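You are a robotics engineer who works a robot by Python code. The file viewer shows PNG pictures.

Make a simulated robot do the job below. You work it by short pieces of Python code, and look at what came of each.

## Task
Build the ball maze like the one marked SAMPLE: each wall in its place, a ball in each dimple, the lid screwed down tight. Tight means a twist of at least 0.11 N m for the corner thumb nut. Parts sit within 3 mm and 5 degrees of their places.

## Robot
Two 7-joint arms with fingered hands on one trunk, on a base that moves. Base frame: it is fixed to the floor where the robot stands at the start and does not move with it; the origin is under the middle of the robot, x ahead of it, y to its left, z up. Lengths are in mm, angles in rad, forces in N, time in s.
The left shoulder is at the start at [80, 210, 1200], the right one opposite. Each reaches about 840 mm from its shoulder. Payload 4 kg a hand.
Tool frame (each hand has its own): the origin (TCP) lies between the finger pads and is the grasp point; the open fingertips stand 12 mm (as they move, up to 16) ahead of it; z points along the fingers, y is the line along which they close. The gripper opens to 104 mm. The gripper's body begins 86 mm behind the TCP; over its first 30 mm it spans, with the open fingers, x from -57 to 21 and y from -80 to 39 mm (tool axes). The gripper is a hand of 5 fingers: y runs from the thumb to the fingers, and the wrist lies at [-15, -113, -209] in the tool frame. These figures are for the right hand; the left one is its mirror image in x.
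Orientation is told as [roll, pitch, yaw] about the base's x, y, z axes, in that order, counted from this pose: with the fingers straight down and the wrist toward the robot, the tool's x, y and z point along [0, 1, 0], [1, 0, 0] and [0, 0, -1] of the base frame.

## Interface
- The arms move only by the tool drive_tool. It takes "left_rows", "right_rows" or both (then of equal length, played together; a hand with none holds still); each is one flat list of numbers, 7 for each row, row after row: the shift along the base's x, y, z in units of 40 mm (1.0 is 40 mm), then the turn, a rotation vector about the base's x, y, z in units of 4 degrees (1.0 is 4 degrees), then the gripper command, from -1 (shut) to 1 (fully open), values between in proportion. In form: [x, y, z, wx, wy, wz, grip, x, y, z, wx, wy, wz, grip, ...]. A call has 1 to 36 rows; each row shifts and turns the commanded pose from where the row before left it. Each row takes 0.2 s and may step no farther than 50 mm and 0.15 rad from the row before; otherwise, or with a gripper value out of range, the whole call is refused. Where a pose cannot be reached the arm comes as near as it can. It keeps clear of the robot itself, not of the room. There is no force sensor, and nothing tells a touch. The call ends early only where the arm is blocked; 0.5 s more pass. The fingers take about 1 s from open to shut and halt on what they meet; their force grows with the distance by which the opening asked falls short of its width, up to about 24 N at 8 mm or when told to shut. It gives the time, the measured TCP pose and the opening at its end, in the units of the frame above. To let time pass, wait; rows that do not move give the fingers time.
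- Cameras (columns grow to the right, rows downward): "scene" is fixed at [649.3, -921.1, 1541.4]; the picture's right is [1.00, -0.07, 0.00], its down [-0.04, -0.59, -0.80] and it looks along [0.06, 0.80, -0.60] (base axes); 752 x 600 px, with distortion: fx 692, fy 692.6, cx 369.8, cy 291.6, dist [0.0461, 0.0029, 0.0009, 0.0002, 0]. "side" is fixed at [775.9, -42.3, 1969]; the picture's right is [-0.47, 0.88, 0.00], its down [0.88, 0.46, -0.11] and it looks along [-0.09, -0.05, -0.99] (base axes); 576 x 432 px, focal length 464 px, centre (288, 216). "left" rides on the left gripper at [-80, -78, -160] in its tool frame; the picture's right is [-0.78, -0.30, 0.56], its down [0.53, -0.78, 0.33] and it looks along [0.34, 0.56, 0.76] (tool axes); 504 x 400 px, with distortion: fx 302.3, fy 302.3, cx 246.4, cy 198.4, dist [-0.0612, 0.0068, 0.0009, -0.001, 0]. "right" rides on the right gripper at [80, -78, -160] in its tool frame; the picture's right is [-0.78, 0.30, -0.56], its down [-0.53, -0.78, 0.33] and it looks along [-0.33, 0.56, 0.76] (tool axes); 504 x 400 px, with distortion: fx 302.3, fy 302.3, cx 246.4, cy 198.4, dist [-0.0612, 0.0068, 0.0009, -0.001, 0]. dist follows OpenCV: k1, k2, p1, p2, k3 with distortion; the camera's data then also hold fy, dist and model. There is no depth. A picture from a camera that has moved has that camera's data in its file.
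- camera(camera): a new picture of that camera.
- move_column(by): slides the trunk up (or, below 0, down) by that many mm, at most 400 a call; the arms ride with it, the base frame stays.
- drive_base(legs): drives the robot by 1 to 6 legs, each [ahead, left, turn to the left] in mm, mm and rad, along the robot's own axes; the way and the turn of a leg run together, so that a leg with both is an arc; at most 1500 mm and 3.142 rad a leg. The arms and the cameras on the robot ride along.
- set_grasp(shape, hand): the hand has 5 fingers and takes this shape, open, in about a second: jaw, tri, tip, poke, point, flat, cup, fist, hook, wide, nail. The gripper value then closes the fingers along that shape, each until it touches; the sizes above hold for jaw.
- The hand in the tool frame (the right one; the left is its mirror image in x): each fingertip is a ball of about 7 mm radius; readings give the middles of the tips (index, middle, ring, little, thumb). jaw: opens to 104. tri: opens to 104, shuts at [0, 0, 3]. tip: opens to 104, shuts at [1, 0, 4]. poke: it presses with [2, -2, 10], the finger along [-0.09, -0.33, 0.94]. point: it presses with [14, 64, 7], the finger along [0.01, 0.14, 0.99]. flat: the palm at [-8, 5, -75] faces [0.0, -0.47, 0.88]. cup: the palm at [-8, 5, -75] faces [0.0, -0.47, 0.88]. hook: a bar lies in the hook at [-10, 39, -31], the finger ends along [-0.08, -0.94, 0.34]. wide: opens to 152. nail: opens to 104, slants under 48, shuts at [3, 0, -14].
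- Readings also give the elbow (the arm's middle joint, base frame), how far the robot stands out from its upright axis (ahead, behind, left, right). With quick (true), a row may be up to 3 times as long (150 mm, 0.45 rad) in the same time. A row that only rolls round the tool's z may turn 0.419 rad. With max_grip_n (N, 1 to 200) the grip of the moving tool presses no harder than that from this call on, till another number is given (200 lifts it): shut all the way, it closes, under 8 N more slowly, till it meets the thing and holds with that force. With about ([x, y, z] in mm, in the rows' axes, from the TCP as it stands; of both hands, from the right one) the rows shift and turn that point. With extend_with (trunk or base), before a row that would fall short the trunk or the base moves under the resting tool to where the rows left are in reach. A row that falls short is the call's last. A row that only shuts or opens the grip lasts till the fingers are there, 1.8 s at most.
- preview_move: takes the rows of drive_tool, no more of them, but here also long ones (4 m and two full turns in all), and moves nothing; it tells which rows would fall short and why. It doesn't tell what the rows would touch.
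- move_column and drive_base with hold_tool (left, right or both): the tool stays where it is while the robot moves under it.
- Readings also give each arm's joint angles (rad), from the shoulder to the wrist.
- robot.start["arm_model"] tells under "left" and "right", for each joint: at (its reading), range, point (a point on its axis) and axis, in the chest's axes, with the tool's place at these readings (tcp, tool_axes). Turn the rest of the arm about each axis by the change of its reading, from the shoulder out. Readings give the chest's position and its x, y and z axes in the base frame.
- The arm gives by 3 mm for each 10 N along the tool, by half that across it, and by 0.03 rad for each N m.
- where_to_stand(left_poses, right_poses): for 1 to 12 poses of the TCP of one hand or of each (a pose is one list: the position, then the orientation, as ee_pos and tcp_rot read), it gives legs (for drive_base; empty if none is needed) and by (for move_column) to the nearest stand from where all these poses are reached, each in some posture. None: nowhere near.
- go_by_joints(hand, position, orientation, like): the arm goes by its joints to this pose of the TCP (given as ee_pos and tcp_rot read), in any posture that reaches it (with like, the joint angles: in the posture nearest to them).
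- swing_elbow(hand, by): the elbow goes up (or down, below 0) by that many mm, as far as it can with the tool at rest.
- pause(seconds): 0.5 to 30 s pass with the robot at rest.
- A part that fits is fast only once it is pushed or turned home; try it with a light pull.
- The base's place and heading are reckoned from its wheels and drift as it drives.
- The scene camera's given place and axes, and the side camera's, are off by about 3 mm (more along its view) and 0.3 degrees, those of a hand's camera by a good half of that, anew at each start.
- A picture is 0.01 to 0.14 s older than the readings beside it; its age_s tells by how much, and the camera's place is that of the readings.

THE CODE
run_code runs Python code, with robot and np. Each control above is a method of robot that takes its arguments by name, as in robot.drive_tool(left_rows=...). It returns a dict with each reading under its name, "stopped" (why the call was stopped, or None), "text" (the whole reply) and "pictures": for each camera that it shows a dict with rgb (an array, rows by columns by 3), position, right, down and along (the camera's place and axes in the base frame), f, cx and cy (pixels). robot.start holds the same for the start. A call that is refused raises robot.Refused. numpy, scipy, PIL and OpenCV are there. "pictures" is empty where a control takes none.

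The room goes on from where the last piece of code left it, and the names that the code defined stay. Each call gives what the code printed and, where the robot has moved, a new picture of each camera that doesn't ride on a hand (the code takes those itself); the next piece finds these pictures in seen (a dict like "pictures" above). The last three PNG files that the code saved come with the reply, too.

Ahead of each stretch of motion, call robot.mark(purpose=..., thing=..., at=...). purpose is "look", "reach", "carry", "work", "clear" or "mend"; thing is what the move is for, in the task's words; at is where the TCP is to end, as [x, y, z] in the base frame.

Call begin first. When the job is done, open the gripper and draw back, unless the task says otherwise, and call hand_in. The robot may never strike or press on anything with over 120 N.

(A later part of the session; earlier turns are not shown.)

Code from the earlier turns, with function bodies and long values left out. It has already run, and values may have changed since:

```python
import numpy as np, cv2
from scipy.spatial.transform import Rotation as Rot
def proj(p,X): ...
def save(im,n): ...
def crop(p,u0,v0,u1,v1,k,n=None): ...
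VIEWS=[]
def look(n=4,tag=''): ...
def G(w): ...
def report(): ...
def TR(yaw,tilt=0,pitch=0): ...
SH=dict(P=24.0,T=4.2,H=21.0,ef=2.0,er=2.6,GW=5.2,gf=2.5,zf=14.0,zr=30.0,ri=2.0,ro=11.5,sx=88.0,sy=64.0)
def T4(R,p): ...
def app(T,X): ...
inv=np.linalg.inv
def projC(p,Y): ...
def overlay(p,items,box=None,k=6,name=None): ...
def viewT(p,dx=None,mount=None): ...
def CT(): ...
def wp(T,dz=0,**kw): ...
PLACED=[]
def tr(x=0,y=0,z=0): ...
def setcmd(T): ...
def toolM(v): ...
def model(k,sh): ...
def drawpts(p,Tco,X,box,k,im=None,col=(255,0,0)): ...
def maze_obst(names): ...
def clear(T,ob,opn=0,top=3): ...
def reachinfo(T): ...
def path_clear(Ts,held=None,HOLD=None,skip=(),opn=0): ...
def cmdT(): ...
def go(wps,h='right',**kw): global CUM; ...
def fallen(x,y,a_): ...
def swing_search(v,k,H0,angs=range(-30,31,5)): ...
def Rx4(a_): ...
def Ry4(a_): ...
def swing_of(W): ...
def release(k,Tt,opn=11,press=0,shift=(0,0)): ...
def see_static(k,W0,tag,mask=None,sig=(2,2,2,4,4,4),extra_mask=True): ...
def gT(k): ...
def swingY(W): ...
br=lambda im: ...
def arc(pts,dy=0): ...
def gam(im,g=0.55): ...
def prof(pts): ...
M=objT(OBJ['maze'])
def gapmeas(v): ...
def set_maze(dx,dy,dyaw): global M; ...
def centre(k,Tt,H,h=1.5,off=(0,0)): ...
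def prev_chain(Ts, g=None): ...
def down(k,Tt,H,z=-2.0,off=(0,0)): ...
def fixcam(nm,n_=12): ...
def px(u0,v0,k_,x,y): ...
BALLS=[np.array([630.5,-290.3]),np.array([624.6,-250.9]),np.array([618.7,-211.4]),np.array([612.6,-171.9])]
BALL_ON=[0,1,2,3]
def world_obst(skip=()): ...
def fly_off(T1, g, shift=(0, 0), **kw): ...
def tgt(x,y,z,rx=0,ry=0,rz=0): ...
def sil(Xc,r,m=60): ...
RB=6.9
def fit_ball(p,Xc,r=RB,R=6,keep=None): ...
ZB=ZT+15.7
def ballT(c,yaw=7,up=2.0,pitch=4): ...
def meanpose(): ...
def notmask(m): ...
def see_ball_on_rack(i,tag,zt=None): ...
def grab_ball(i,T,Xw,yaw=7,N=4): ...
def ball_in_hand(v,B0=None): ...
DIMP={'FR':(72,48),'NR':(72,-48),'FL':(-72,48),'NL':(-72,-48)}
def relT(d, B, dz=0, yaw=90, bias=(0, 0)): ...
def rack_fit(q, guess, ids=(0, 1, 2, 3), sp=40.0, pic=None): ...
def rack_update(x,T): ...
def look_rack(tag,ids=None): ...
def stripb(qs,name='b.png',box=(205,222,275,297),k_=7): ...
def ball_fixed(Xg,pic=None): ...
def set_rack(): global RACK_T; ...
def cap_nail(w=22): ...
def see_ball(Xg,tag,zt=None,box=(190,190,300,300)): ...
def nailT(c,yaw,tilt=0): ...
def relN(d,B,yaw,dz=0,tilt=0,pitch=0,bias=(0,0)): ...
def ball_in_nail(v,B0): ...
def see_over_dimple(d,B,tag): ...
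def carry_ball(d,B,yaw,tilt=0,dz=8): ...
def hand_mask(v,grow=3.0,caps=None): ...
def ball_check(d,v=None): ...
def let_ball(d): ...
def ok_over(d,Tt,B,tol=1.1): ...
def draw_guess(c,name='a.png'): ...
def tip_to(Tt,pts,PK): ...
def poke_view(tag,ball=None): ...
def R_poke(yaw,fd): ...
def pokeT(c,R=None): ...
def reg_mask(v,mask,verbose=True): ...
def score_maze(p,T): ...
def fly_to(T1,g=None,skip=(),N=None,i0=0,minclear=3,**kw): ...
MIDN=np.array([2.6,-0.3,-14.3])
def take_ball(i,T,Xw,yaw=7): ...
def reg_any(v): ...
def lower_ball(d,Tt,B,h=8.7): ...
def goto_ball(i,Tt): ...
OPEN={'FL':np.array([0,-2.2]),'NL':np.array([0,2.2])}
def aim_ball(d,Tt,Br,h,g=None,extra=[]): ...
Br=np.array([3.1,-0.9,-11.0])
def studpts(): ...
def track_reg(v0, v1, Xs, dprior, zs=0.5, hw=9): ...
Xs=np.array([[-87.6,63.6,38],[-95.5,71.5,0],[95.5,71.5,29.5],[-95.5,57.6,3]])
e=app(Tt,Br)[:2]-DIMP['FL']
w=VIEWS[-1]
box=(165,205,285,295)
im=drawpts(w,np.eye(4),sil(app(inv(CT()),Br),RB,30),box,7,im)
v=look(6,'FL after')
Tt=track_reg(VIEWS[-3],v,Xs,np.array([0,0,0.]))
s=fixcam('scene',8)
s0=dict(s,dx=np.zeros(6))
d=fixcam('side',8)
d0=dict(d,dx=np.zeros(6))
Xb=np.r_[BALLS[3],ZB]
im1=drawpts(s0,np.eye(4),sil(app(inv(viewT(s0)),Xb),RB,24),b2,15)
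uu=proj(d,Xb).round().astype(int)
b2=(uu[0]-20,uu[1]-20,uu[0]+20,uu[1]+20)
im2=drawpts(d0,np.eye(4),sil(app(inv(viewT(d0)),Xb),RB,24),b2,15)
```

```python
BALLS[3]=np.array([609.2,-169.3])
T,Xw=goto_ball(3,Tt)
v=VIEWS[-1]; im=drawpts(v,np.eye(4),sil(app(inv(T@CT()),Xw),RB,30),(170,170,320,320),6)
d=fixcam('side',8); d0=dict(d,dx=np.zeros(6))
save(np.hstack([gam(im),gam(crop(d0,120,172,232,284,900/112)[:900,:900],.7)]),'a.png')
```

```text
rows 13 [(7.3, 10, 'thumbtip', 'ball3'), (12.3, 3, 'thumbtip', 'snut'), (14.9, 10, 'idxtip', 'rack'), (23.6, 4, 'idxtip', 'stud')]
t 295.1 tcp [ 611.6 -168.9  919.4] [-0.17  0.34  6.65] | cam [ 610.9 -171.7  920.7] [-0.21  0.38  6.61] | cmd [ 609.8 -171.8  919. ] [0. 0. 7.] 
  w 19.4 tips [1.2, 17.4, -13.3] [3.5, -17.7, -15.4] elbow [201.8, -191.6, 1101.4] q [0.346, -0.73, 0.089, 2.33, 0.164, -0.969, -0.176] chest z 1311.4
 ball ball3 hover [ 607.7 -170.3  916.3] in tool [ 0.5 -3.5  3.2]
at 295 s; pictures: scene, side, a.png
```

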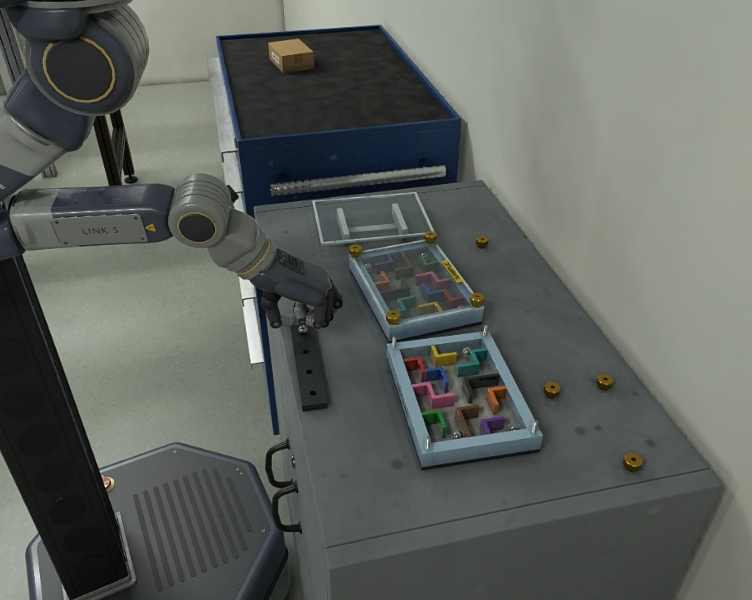

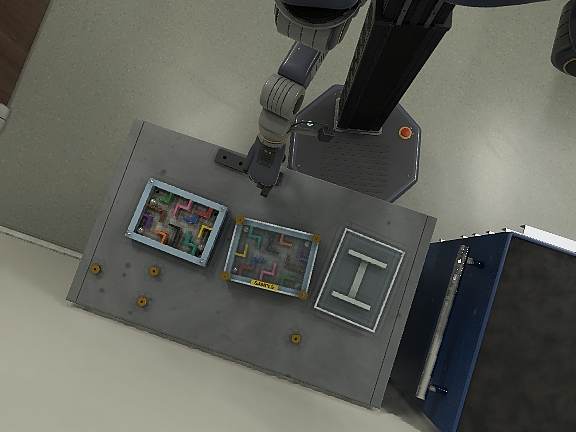

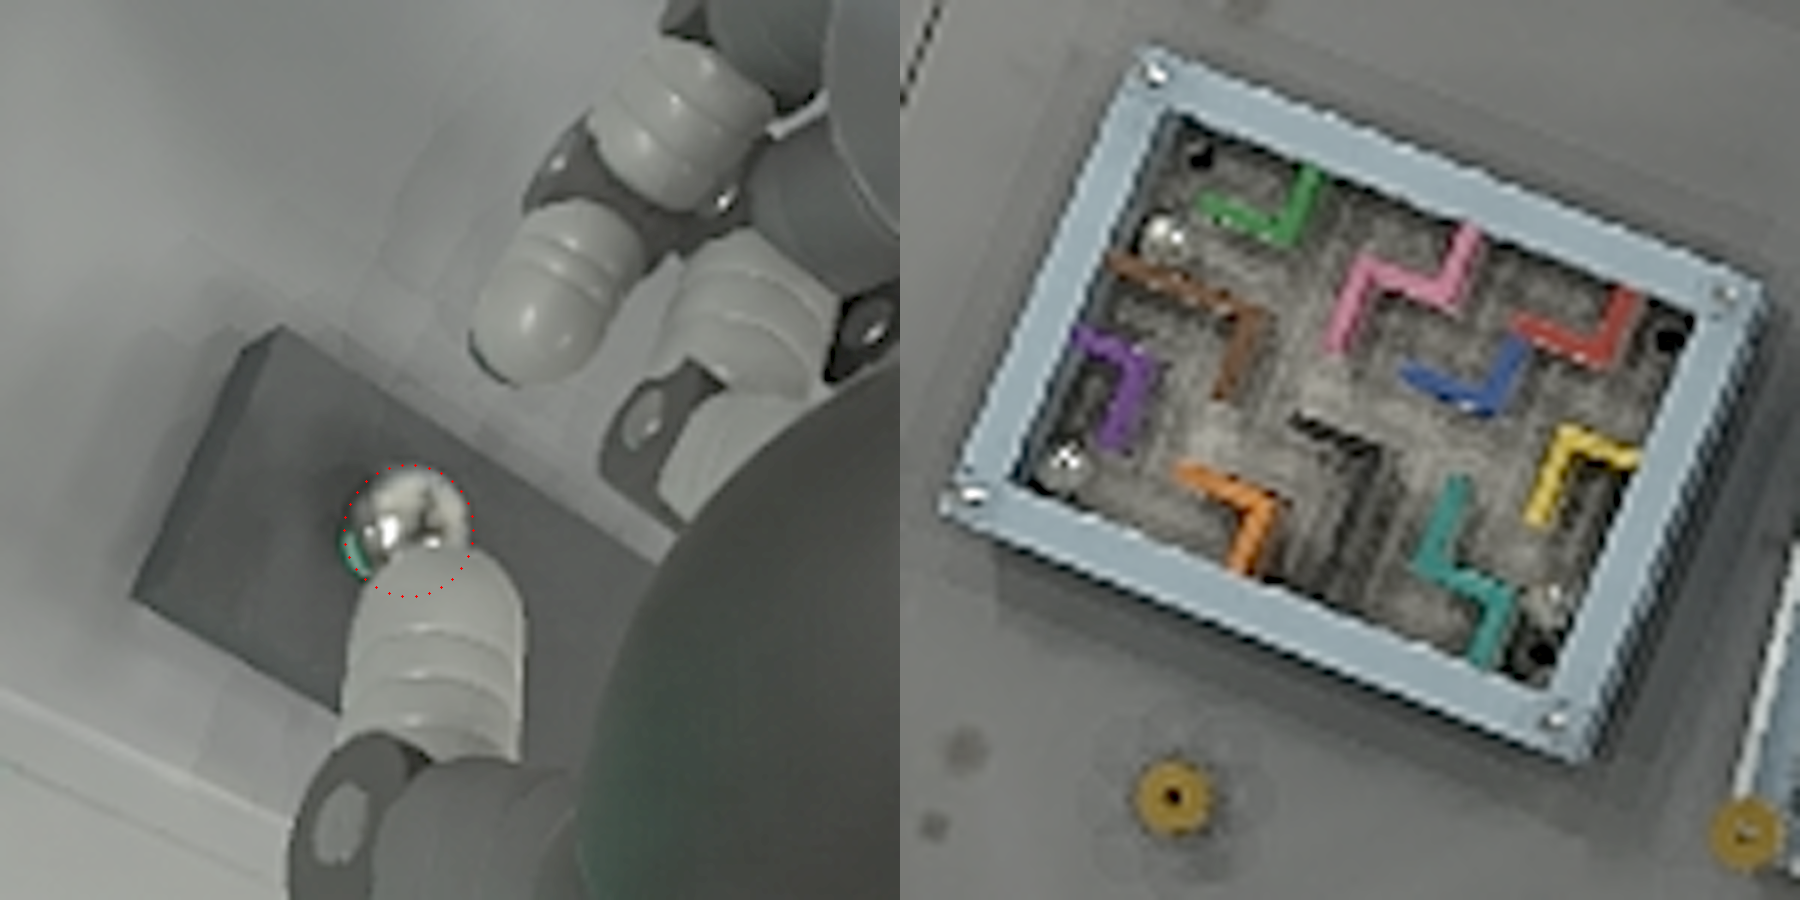

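```python
setcmd(T); Tg=nailT(np.r_[Xw[:2]+[0.6,0],ZB+3.0],7)
go([wp(Tg,step=7,g=G(24.3))]); report()
v,T,Xw,im=see_ball(np.r_[Xw[:2],ZB],'b3 at',zt=Tg[2,3]); print('centring',(app(inv(T),Xw)-MIDN).round(2), v['tips'][[0,4]])
save(im,'a.png')
```

```text
t 296.1 tcp [ 608.8 -174.1  904.1] [0.4  0.34 7.05] | cam [ 608.8 -174.2  904.7] [0.25 0.14 7.09] | cmd [ 608.9 -172.8  905. ] [0. 0. 7.] 
  w 22.9 tips [1.5, 18.2, -13.3] [3.1, -19.6, -14.7] elbow [198.2, -194.6, 1103.6] q [0.33, -0.747, 0.122, 2.283, 0.215, -0.909, -0.209] chest z 1311.4
 ball b3 at [ 608.7 -170.8  916.3] in tool [  3.5   0.3 -11.6]
centring [0.86 0.55 2.69] [[  1.5  18.2 -13.3]
 [  3.1 -19.6 -14.7]]
at 296 s; pictures: scene, side, a.png
```

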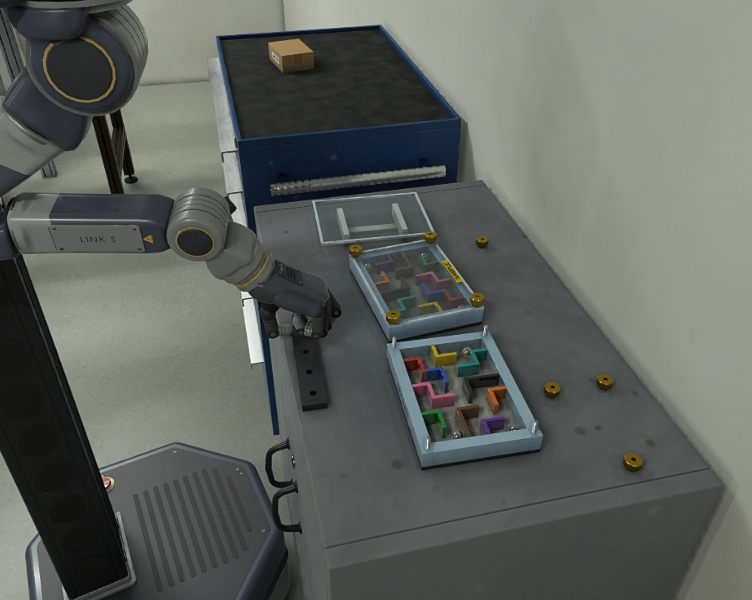

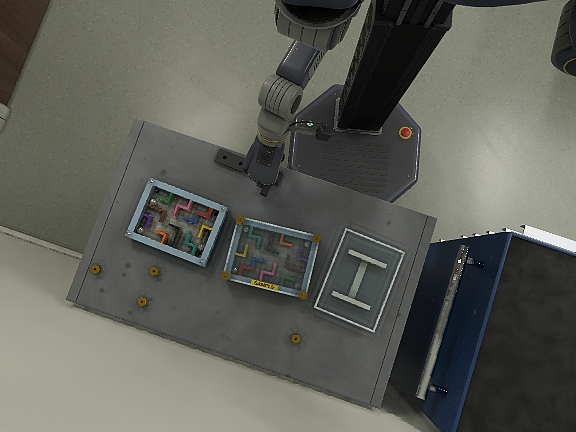

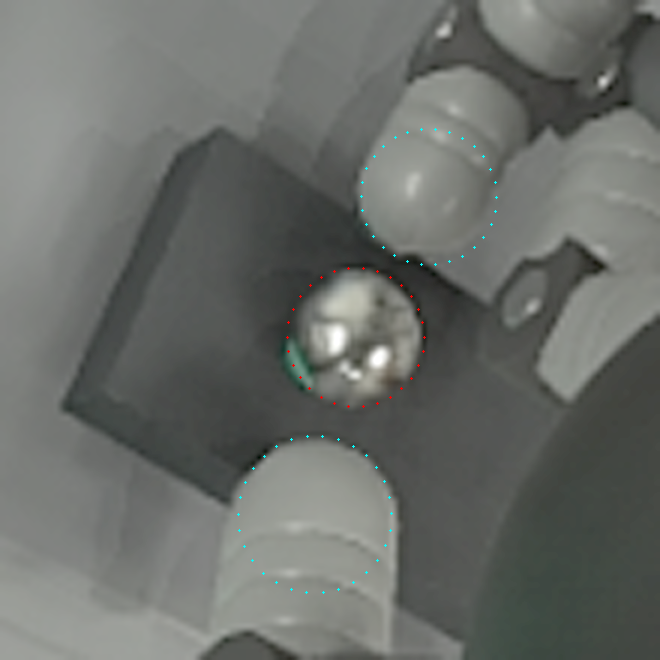

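```python
setcmd(T); R=TR(7,0); Tg=T4(R,np.r_[Xw[:2],ZB]-R@np.array([2.3,-0.5,-12.7])); print(Tg[:3,3]-T[:3,3])
go([wp(Tg,step=7)]); report()
v,T,Xw,im=see_ball(np.r_[Xw[:2],ZB],'b3 at2',zt=Tg[2,3]); Bt=app(inv(T),Xw); print('ball in tool',Bt.round(2), v['tips'][[0,4]])
ims=[im]
if abs(Bt[0]-2.3)<0.75 and abs(Bt[1]+.5)<1.3 and Bt[2]<-11.9:
    go([dict(g=G(14.3)),dict(g=G(10.8))],max_grip_n=200); report()
    v=look(8,'b3 shut'); B=ball_in_nail(v,MIDN+[0,0,1.5]); ims.append(gam(drawpts(v,np.eye(4),sil(app(inv(CT()),B),RB,30),(190,190,300,300),6)))
save(np.hstack(ims),'a.png')
```

```text
[ 0.65946599  1.17996432 -1.07044477]
t 296.6 tcp [ 609.  -170.8  902.5] [ 0.11 -0.17  7.1 ] | cam [ 609.1 -171.7  904.3] [ 0.03 -0.32  7.24] | cmd [ 609.5 -173.   903.6] [0. 0. 7.] 
  w 22.8 tips [1.5, 18.2, -13.3] [3.1, -19.6, -14.7] elbow [194.0, -193.3, 1105.0] q [0.333, -0.752, 0.106, 2.279, 0.199, -0.89, -0.204] chest z 1311.4
 ball b3 at2 [ 607.8 -169.   916.3] in tool [  2.4  -0.9 -12.8]
ball in tool [  2.39  -0.87 -12.82] [[  1.5  18.2 -13.3]
 [  3.1 -19.6 -14.7]]
t 298.1 tcp [ 609.4 -170.7  903.2] [ 0.11 -0.17  7.1 ] | cam [ 609.5 -171.8  904.8] [ 0.03 -0.33  7.2 ] | cmd [ 609.5 -173.   903.6] [0. 0. 7.] 
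  w 10.9 tips [2.7, 11.8, -13.7] [2.4, -12.1, -16.7] elbow [193.5, -196.0, 1104.8] q [0.333, -0.75, 0.106, 2.281, 0.199, -0.892, -0.204] chest z 1311.4
 ball in hand [  1.25  -1.72 -11.92] tips mid [  2.6  -0.1 -15.2] gap 9.7
at 298 s; pictures: scene, side, a.png
```

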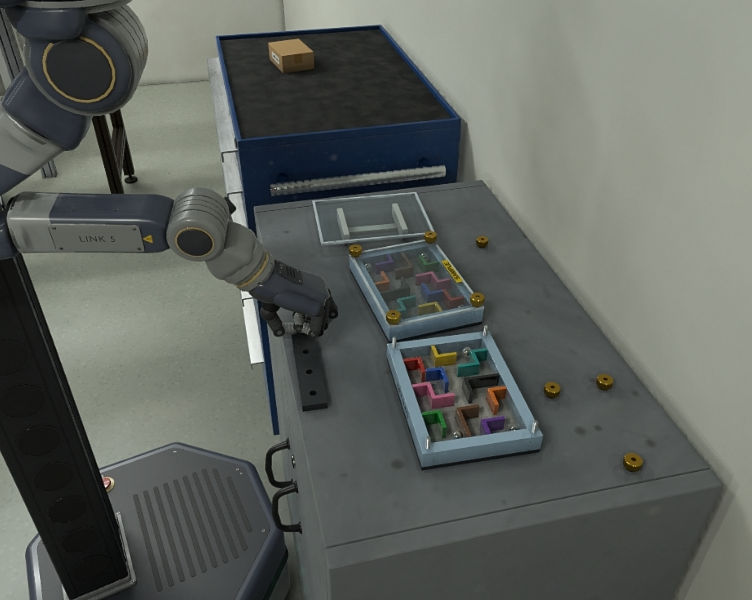

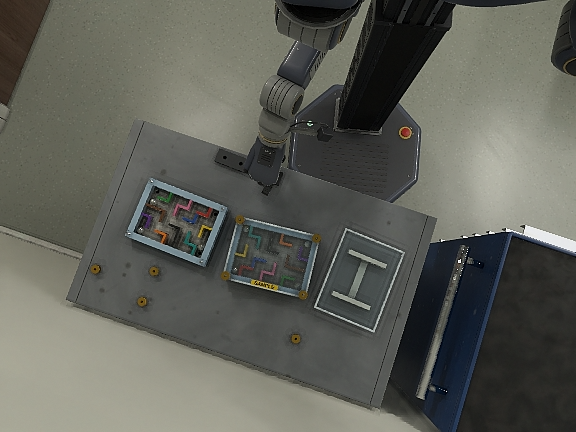

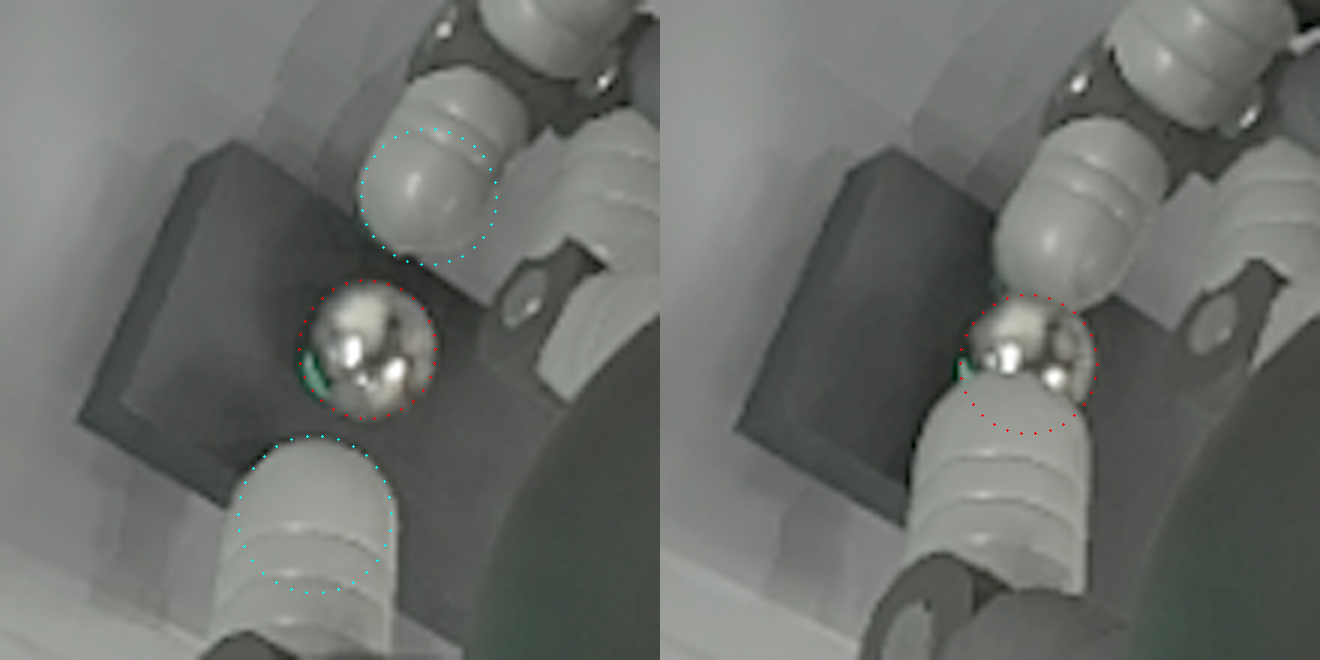

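```python
B0=B.copy()
robot.mark(purpose='carry',thing='ball',at=[float(z) for z in (M@relN('NL',Br,90))[:3,3]])
go([wp(cmdT(),8,step=8)]); report(); BALL_ON.clear()
v=look(8,'b3 up'); B=ball_in_nail(v,B0)
im=drawpts(v,np.eye(4),sil(app(inv(CT()),B),RB,30),(190,190,300,300),6)
s=fixcam('scene',6)
save(np.hstack([gam(im),gam(crop(dict(s,dx=np.zeros(6)),275,295,330,350,12))]),'a.png')
for yaw in (0,15,30,45,60,75,90,105,120,135,150):
    Tt=relN('NL',Br,yaw,0,0,bias=OPEN['NL']); print(yaw,reachinfo(M@Tt), path_clear([M@Tt],skip=('rack',)))
```

```text
t 298.8 tcp [ 610.  -170.9  909.6] [ 0.11 -0.17  7.1 ] | cam [ 610.3 -170.8  910.7] [ 0.12 -0.13  7.16] | cmd [ 609.5 -173.   911.6] [0. 0. 7.] 
  w 10.0 tips [3.3, 10.6, -14.0] [3.5, -14.8, -15.3] elbow [197.5, -194.1, 1104.7] q [0.333, -0.749, 0.113, 2.302, 0.202, -0.918, -0.202] chest z 1311.3
 ball in hand [  3.59  -1.86 -10.76] tips mid [  3.4  -2.1 -14.6] gap 11.0
0 358 [(0.3, 0, 'th2', 'snut'), (1.6, 0, 'thumbtip', 'rim'), (2.7, 0, 'idxtip', 'red'), (6.5, 0, 'th2', 'sample')]
15 333 [(0.7, 0, 'th2', 'snut'), (1.5, 0, 'thumbtip', 'stud'), (1.6, 0, 'thumbtip', 'rim'), (1.7, 0, 'idxtip', 'red')]
30 312 [(-4.4, 0, 'thumbtip', 'stud'), (1.4, 0, 'idxtip', 'red'), (1.6, 0, 'thumbtip', 'rim'), (4.7, 0, 'idx2', 'blue')]
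45 297 [(-7.8, 0, 'thumbtip', 'stud'), (1.6, 0, 'idxtip', 'red'), (1.6, 0, 'thumbtip', 'rim'), (7.2, 0, 'idx2', 'blue')]
60 290 [(-5.8, 0, 'thumbtip', 'stud'), (1.6, 0, 'thumbtip', 'rim'), (2.6, 0, 'idxtip', 'red'), (4.7, 0, 'idx2', 'yellow')]
75 292 [(0.4, 0, 'thumbtip', 'stud'), (1.6, 0, 'thumbtip', 'rim'), (4.2, 0, 'idxtip', 'yellow'), (4.6, 0, 'idxtip', 'red')]
90 303 [(1.6, 0, 'thumbtip', 'rim'), (4.0, 0, 'idxtip', 'yellow'), (6.0, 0, 'thumbtip', 'stud'), (6.9, 0, 'thumbtip', 'red')]
105 320 [(1.6, 0, 'thumbtip', 'rim'), (4.3, 0, 'idxtip', 'yellow'), (4.3, 0, 'thumbtip', 'red'), (10.5, 0, 'thumbtip', 'stud')]
120 343 [(1.1, 0, 'idxtip', 'rim'), (2.7, 0, 'thumbtip', 'red'), (7.1, 0, 'idxtip', 'yellow'), (14.7, 0, 'thumbtip', 'stud')]
135 369 [(1.1, 0, 'idxtip', 'rim'), (2.0, 0, 'thumbtip', 'red'), (11.3, 0, 'm1', 'yellow'), (18.4, 0, 'thumbtip', 'stud')]
150 395 [(1.1, 0, 'idxtip', 'rim'), (2.0, 0, 'thumbtip', 'red'), (10.3, 0, 'idx2', 'snut'), (14.0, 0, 'm2', 'yellow')]
at 299 s; pictures: scene, side, a.png
```

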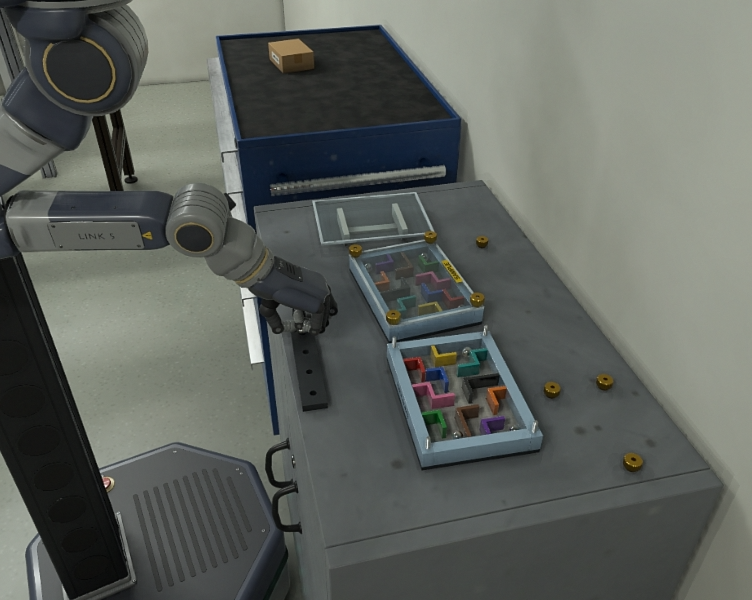

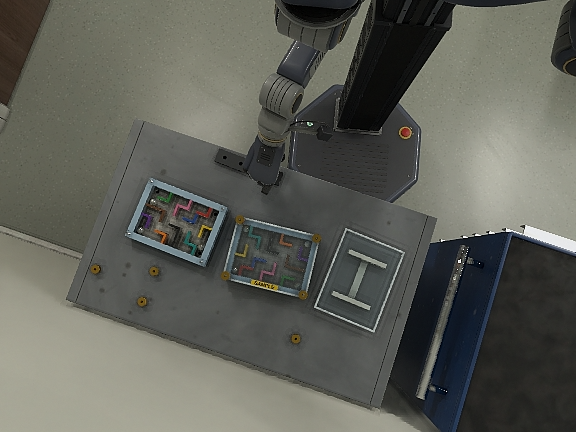

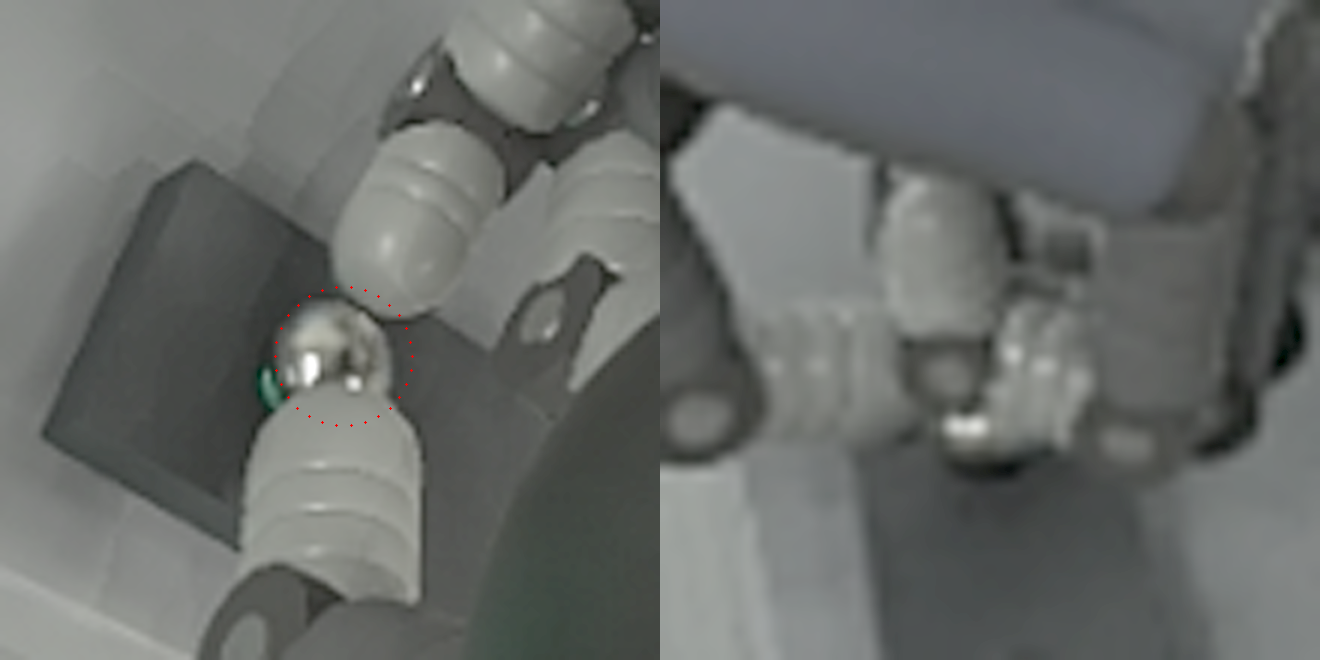

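```python
BALL_ON.append(3)
tags=[(i,w.get('tag')) for i,w in enumerate(VIEWS)]
print(tags[-70:])
```

```text
[(103, 'black low'), (104, 'black centred'), (105, 'black in'), (106, 'black home'), (107, 'black open'), (108, 'ball0 hover'), (109, 'ball0 at'), (110, 'ball0 shut'), (111, 'ball lifted'), (112, 'ball0 low'), (113, 'ball0 shut2'), (114, 'ball0 shut3'), (115, 'ball0 recentred'), (116, 'ball0 shut4'), (117, 'ball0 pressed'), (118, 'ball0 test'), (119, 'ball0 up3'), (120, 'ball0 wait'), (121, 'FR hover'), (122, 'nail 22'), (123, 'loose hover'), (124, 'loose at'), (125, 'loose shut'), (126, 'loose up'), (127, 'FR hover'), (128, 'FR hover'), (129, 'FR low'), (130, 'FR dropped'), (131, 'pocket'), (132, 'poke'), (133, 'poke hover'), (134, 'poke near'), (135, 'stroke1'), (136, 'behind'), (137, 'stroke2'), (138, 'behind2'), (139, 'down behind'), (140, 'pushed'), (141, 'pushed2'), (142, 'ball1 hover'), (143, 'ball1 at'), (144, 'ball1 shut'), (145, 'ball1 up'), (146, 'NR hover'), (147, 'NR low'), (148, 'NR eased'), (149, 'NR dropped'), (150, 'ball2 hover'), (151, 'ball2 at'), (152, 'ball2 shut'), (153, 'ball2 up'), (154, 'FL hover'), (155, 'FL eased'), (156, 'ball2 loose hover'), (157, 'b2 hover'), (158, 'b2 at'), (159, 'b2 at'), (160, 'b2 shut'), (161, 'b2 up'), (162, 'b2 up2'), (163, 'FL hover'), (164, 'FL low'), (165, 'FL low2'), (166, 'FL dropped'), (167, 'FL after'), (168, 'ball3 hover'), (169, 'b3 at'), (170, 'b3 at2'), (171, 'b3 shut'), (172, 'b3 up')]
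at 299 s; pictures: none, as the robot has not moved
```

```python
rows=[(124,125,126,128),(143,144,145,146),(151,152,153,154),(159,160,161,163),(170,171,172,172)]
ims=[]
for r in rows:
    row=[]
    for i in r:
        w=VIEWS[i]; im=gam(crop(w,222,220,282,272,7)).copy()
        for gx in range(222,282,10): cv2.line(im,((gx-222)*7,0),((gx-222)*7,8),(255,255,0),1)
        cv2.drawMarker(im,(int((250.5-222)*7),int((249-220)*7)),(255,0,0),cv2.MARKER_CROSS,14,1)
        cv2.putText(im,w['tag'],(5,25),0,.6,(255,255,0),1); cv2.putText(im,str(w['tips'][0].round(1).tolist()),(5,335),0,.5,(255,255,0),1); cv2.putText(im,str(w['tips'][4].round(1).tolist()),(5,355),0,.5,(255,255,0),1); row.append(im)
    ims.append(np.hstack(row))
save(np.vstack(ims),'a.png')
```

```text
at 299 s; pictures: a.png
```

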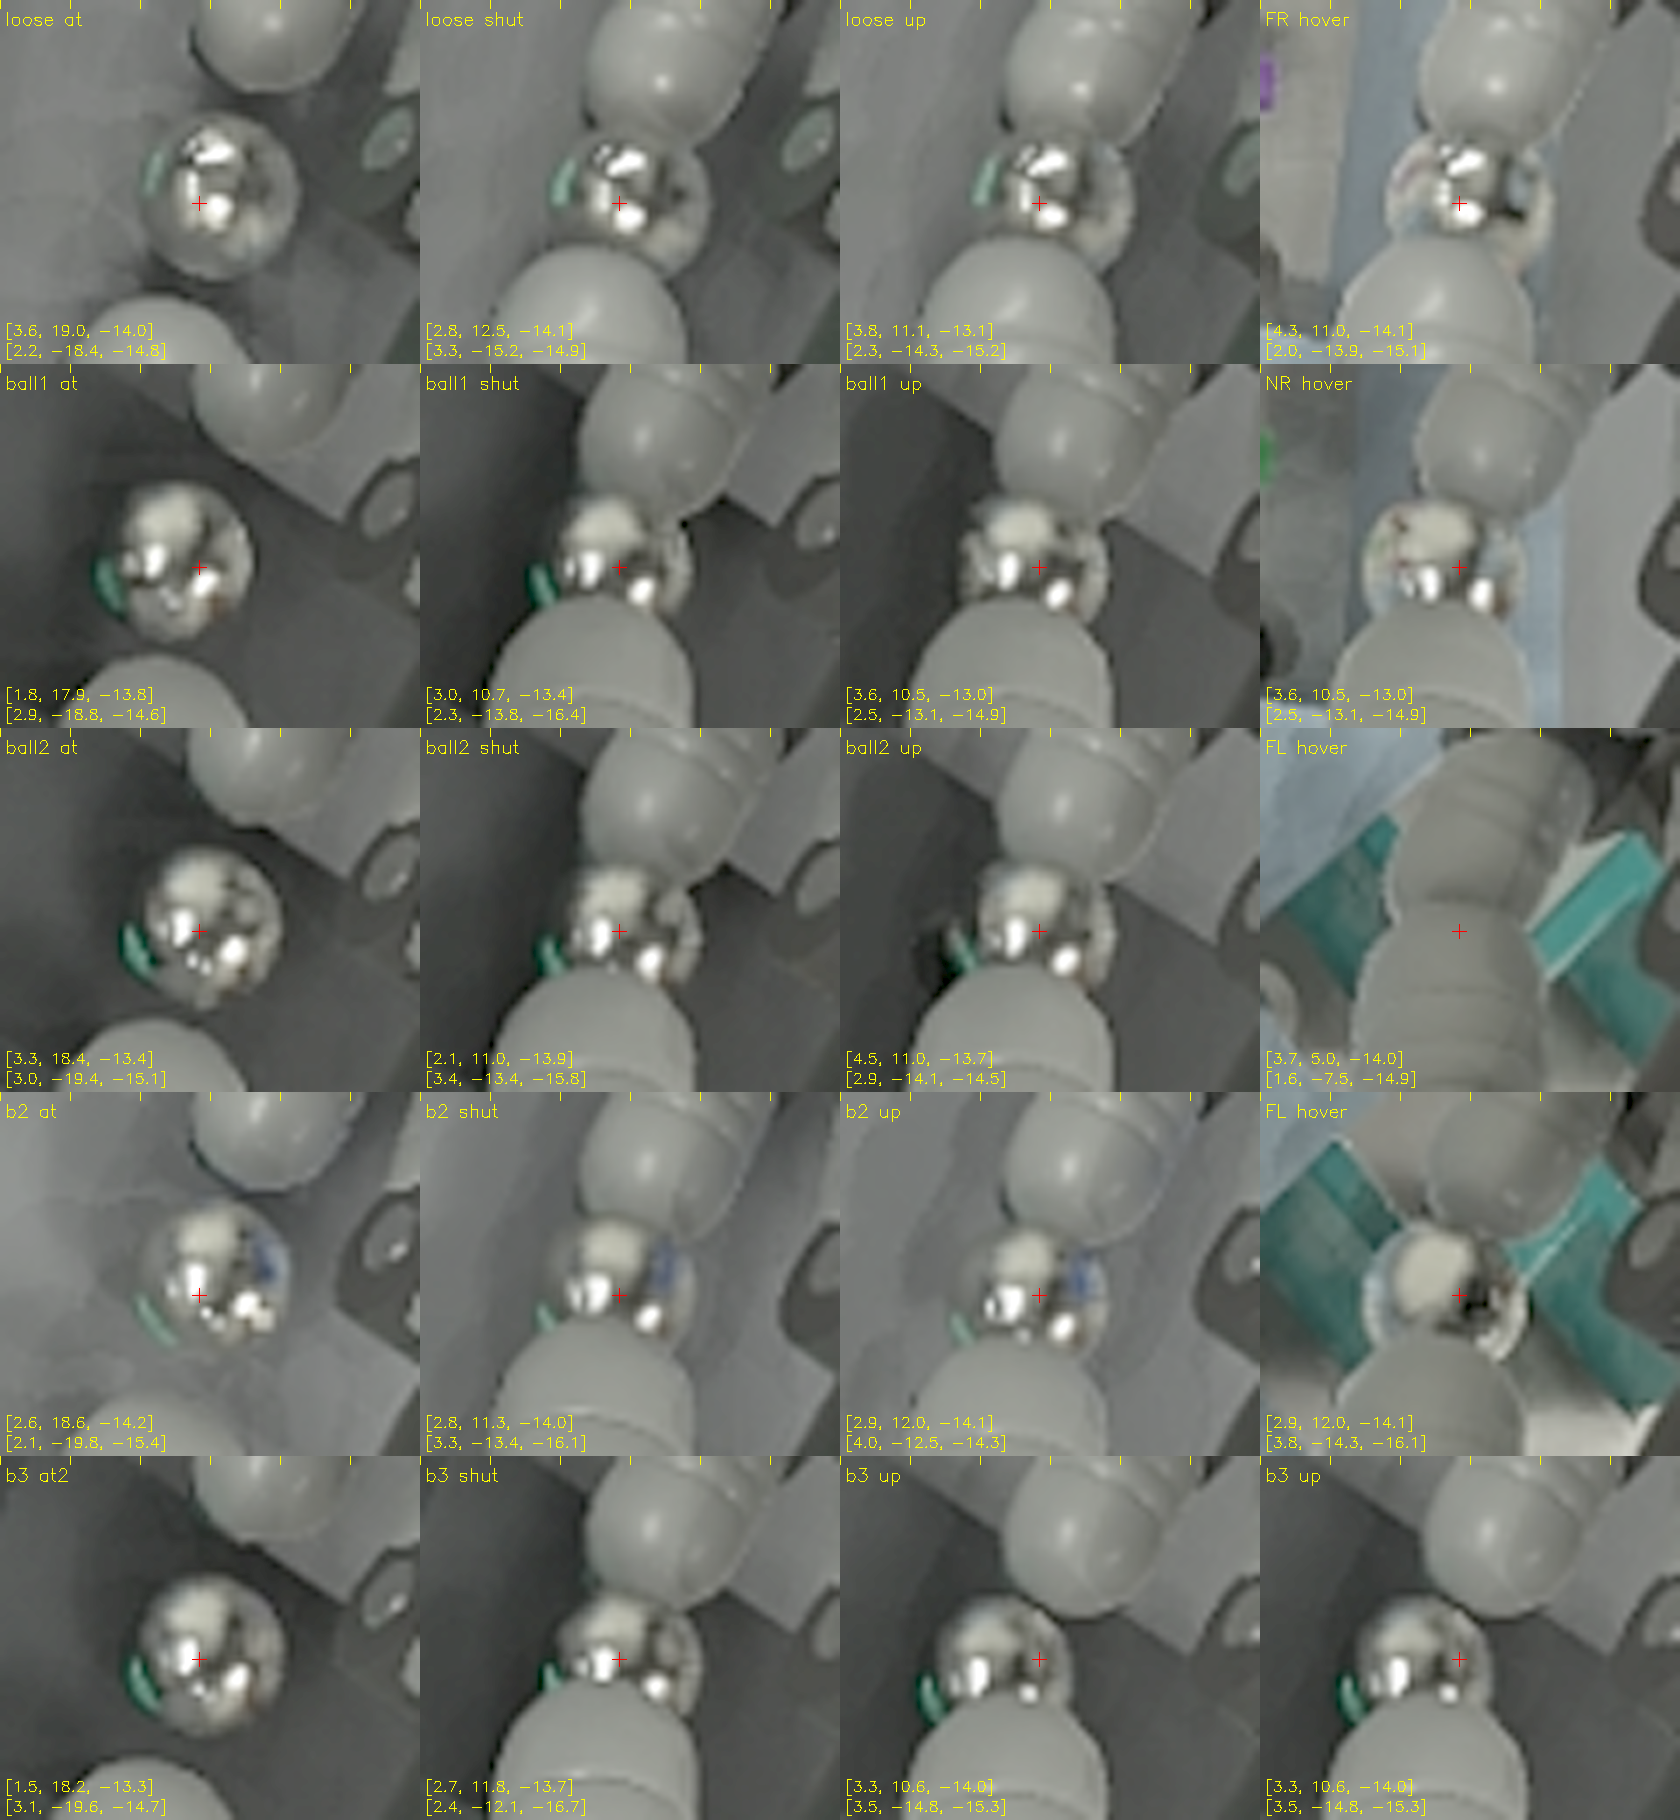

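```python
Tc=meanpose(); Tc[2,3]=(Tc[2,3]+cmdT()[2,3])/2
# ball centre in the last picture: ray through the pixel, cut at the ball's height
u=np.array([222+(990-840)/7-.5,220+(1673-1456)/7-.5]); w=VIEWS[-1]
X=fit_ball(w,(lambda d:d/np.linalg.norm(d)*190)(np.r_[(u-[246.4,198.4])/302.3,1]),R=2,keep=lambda uu,c:(uu[:,1]<251.5)*1.0+1e-6)
C=(Tc@CT())[:3,3]; Xw=app(Tc@CT(),X); Xw=C+(Xw-C)*(ZB-C[2])/(Xw-C)[2]; print(u,projC(w,X),Xw,app(inv(Tc),Xw))
setcmd(Tc); Tg=T4(R,np.r_[Xw[:2],ZB]-R@np.array([3.5,-0.6,-13.2])); print(Tg[:3,3]-Tc[:3,3])
robot.mark(purpose='mend',thing='ball',at=[float(z) for z in Tg[:3,3]])
go([dict(g=G(23)),wp(Tg,step=5)]); report()
v,T,Xw,im=see_ball(np.r_[Xw[:2],ZB],'b3 at3',zt=Tg[2,3]); Bt=app(inv(T),Xw); print('ball in tool',Bt.round(2),(proj(dict(v,position=(T@CT())[:3,3]),Xw)-[222,220]+.5)*7 if 0 else (projC(v,app(inv(T@CT()),Xw))-[222,220]+.5)*7)
save(im,'a.png')
```

```text
[242.92857143 250.5       ] [244.96037566 250.48924467] [ 609.20752351 -169.24886164  916.33574451] [ 1.70819079 -0.70990241 -5.43880567]
[ 0.09286159 -1.80663784 -7.75962001]
t 300.2 tcp [ 609.3 -173.4  904.5] [-0.46 -0.06  7.05] | cam [ 610.8 -173.3  903.2] [-0.49 -0.23  7.12] | cmd [ 610.2 -172.6  903.1] [0. 0. 7.] 
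  w 23.0 tips [1.5, 17.6, -14.0] [2.5, -19.5, -14.3] elbow [199.0, -191.3, 1102.5] q [0.333, -0.747, 0.106, 2.281, 0.188, -0.897, -0.204] chest z 1311.4
 ball b3 at3 [ 606.9 -168.8  916.3] in tool [  4.8  -2.5 -12.9]
ball in tool [  4.76  -2.54 -12.89] [178.11285509 201.02618305]
at 300 s; pictures: scene, side, a.png
```

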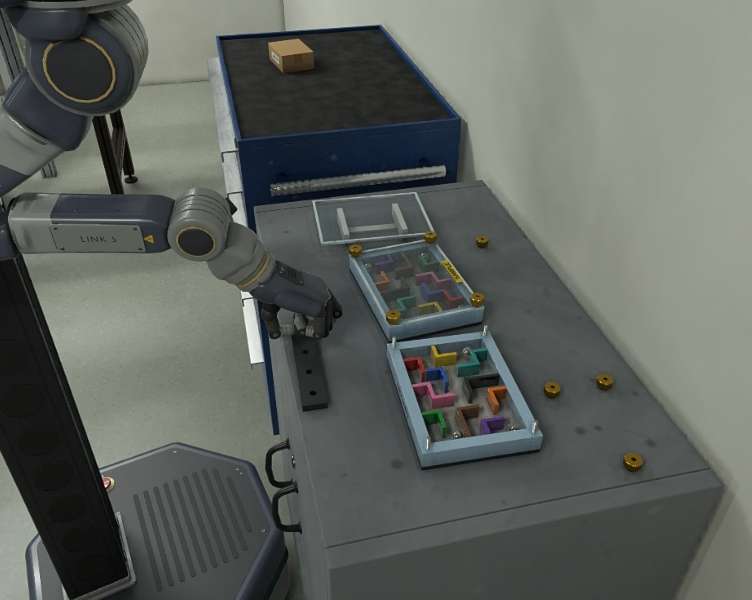

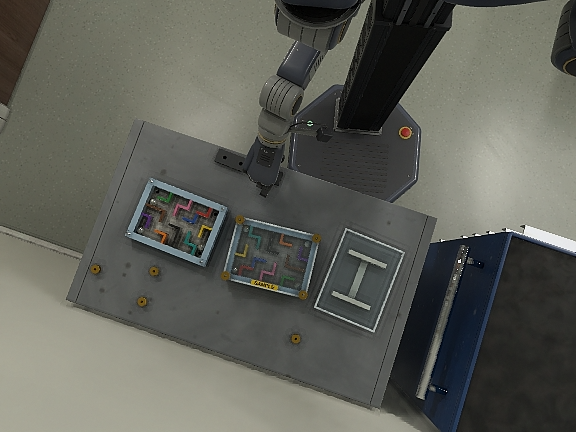

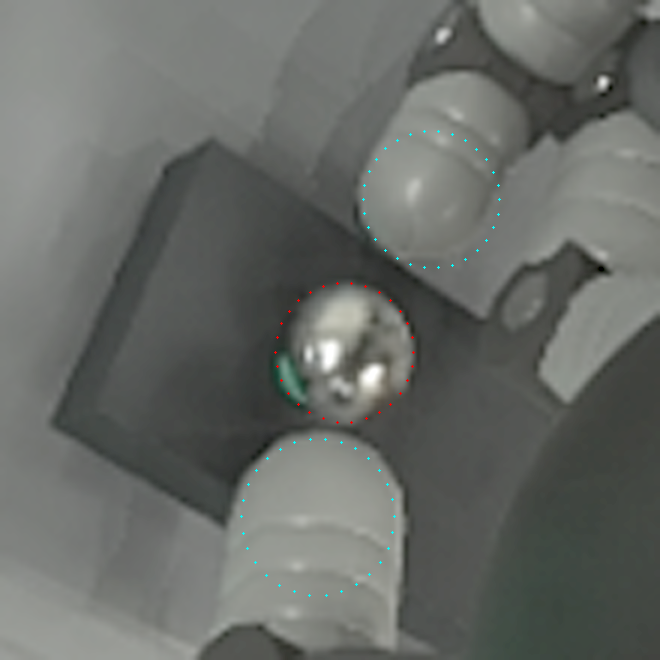

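```python
setcmd(T); Tg=T@tr(1.1,-1.5,0); go([wp(Tg,step=5)]); report()
v,T,Xw,im=see_ball(np.r_[Xw[:2],ZB],'b3 at4',zt=Tg[2,3]); Bt=app(inv(T),Xw); uu=(projC(v,app(inv(T@CT()),Xw))-[222,220]+.5)*7; print('ball in tool',Bt.round(2),uu)
save(im,'a.png')
```

```text
t 300.7 tcp [ 607.4 -172.5  904.2] [-0.4  -0.06  7.05] | cam [ 608.3 -174.   904.1] [-0.56 -0.11  7.1 ] | cmd [ 608.4 -172.4  903.5] [-0.47 -0.14  7.09] 
  w 23.0 tips [1.5, 17.6, -14.0] [2.5, -19.5, -14.3] elbow [197.2, -194.8, 1106.2] q [0.335, -0.756, 0.105, 2.283, 0.187, -0.89, -0.202] chest z 1311.4
 ball b3 at4 [ 606.5 -169.8  916.3] in tool [  3.5  -0.9 -12.5]
ball in tool [  3.54  -0.92 -12.54] [192.51601136 192.4084176 ]
at 301 s; pictures: scene, side, a.png
```

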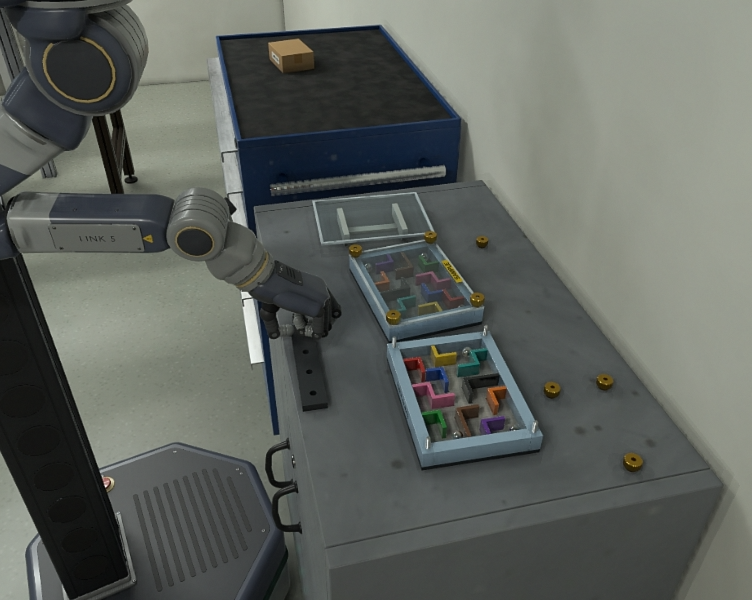

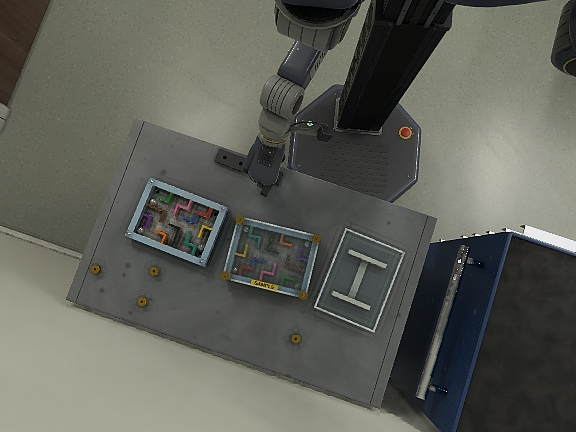

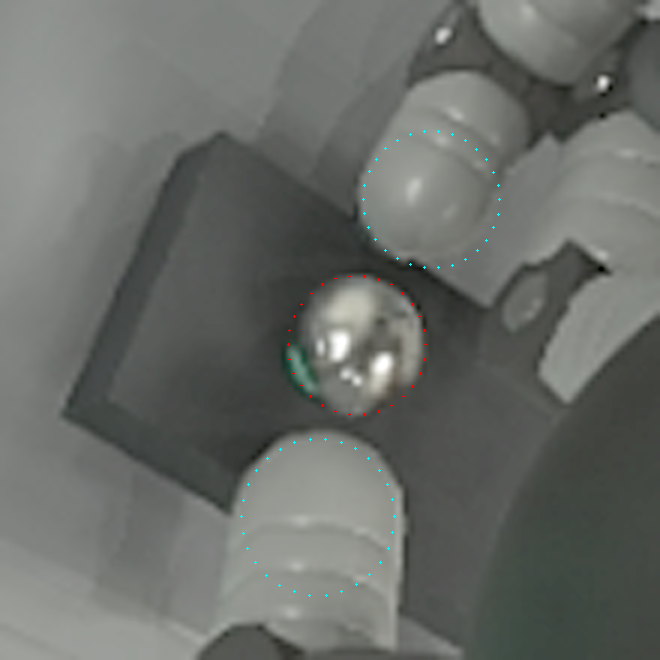

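```python
go([wp(cmdT(),-0.9),dict(g=G(14.3)),dict(g=G(10.0))],max_grip_n=200); report()
v1=look(8,'b3 shut2'); B0=ball_in_nail(v1,MIDN+[0,0,1.5])
robot.mark(purpose='carry',thing='ball',at=[float(z) for z in (M@relN('NL',Br,120))[:3,3]])
go([wp(cmdT(),8,step=8)]); report()
v=look(8,'b3 up2'); B=ball_in_nail(v,B0)
s=fixcam('scene',6)
save(np.hstack([gam(crop(v1,190,190,300,300,6)),gam(drawpts(v,np.eye(4),sil(app(inv(CT()),B),RB,30),(190,190,300,300),6)),gam(crop(dict(s,dx=np.zeros(6)),275,295,330,350,12))]),'a.png')
```

```text
t 302.1 tcp [ 608.2 -171.6  904. ] [-0.4  -0.06  7.05] | cam [ 607.9 -172.1  903.4] [-0.46 -0.11  7.14] | cmd [ 608.4 -172.4  902.6] [-0.47 -0.14  7.09] 
  w 9.8 tips [3.6, 11.2, -13.9] [3.5, -12.2, -16.0] elbow [195.0, -193.4, 1105.5] q [0.335, -0.759, 0.103, 2.281, 0.187, -0.885, -0.202] chest z 1311.4
 ball in hand [  2.76  -0.31 -12.82] tips mid [  3.6  -0.5 -15. ] gap 9.1
t 302.8 tcp [ 606.8 -170.9  910.5] [-0.4  -0.06  7.05] | cam [ 608.1 -172.6  909.8] [-0.47 -0.16  7.1 ] | cmd [ 608.4 -172.4  910.6] [-0.47 -0.14  7.09] 
  w 10.4 tips [3.0, 12.3, -13.8] [3.1, -13.5, -16.6] elbow [193.8, -192.4, 1108.9] q [0.337, -0.761, 0.103, 2.306, 0.183, -0.908, -0.197] chest z 1311.3
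 ball in hand [  2.89  -1.59 -11.53] tips mid [  3.   -0.6 -15.2] gap 11.6
at 303 s; pictures: scene, side, a.png
```

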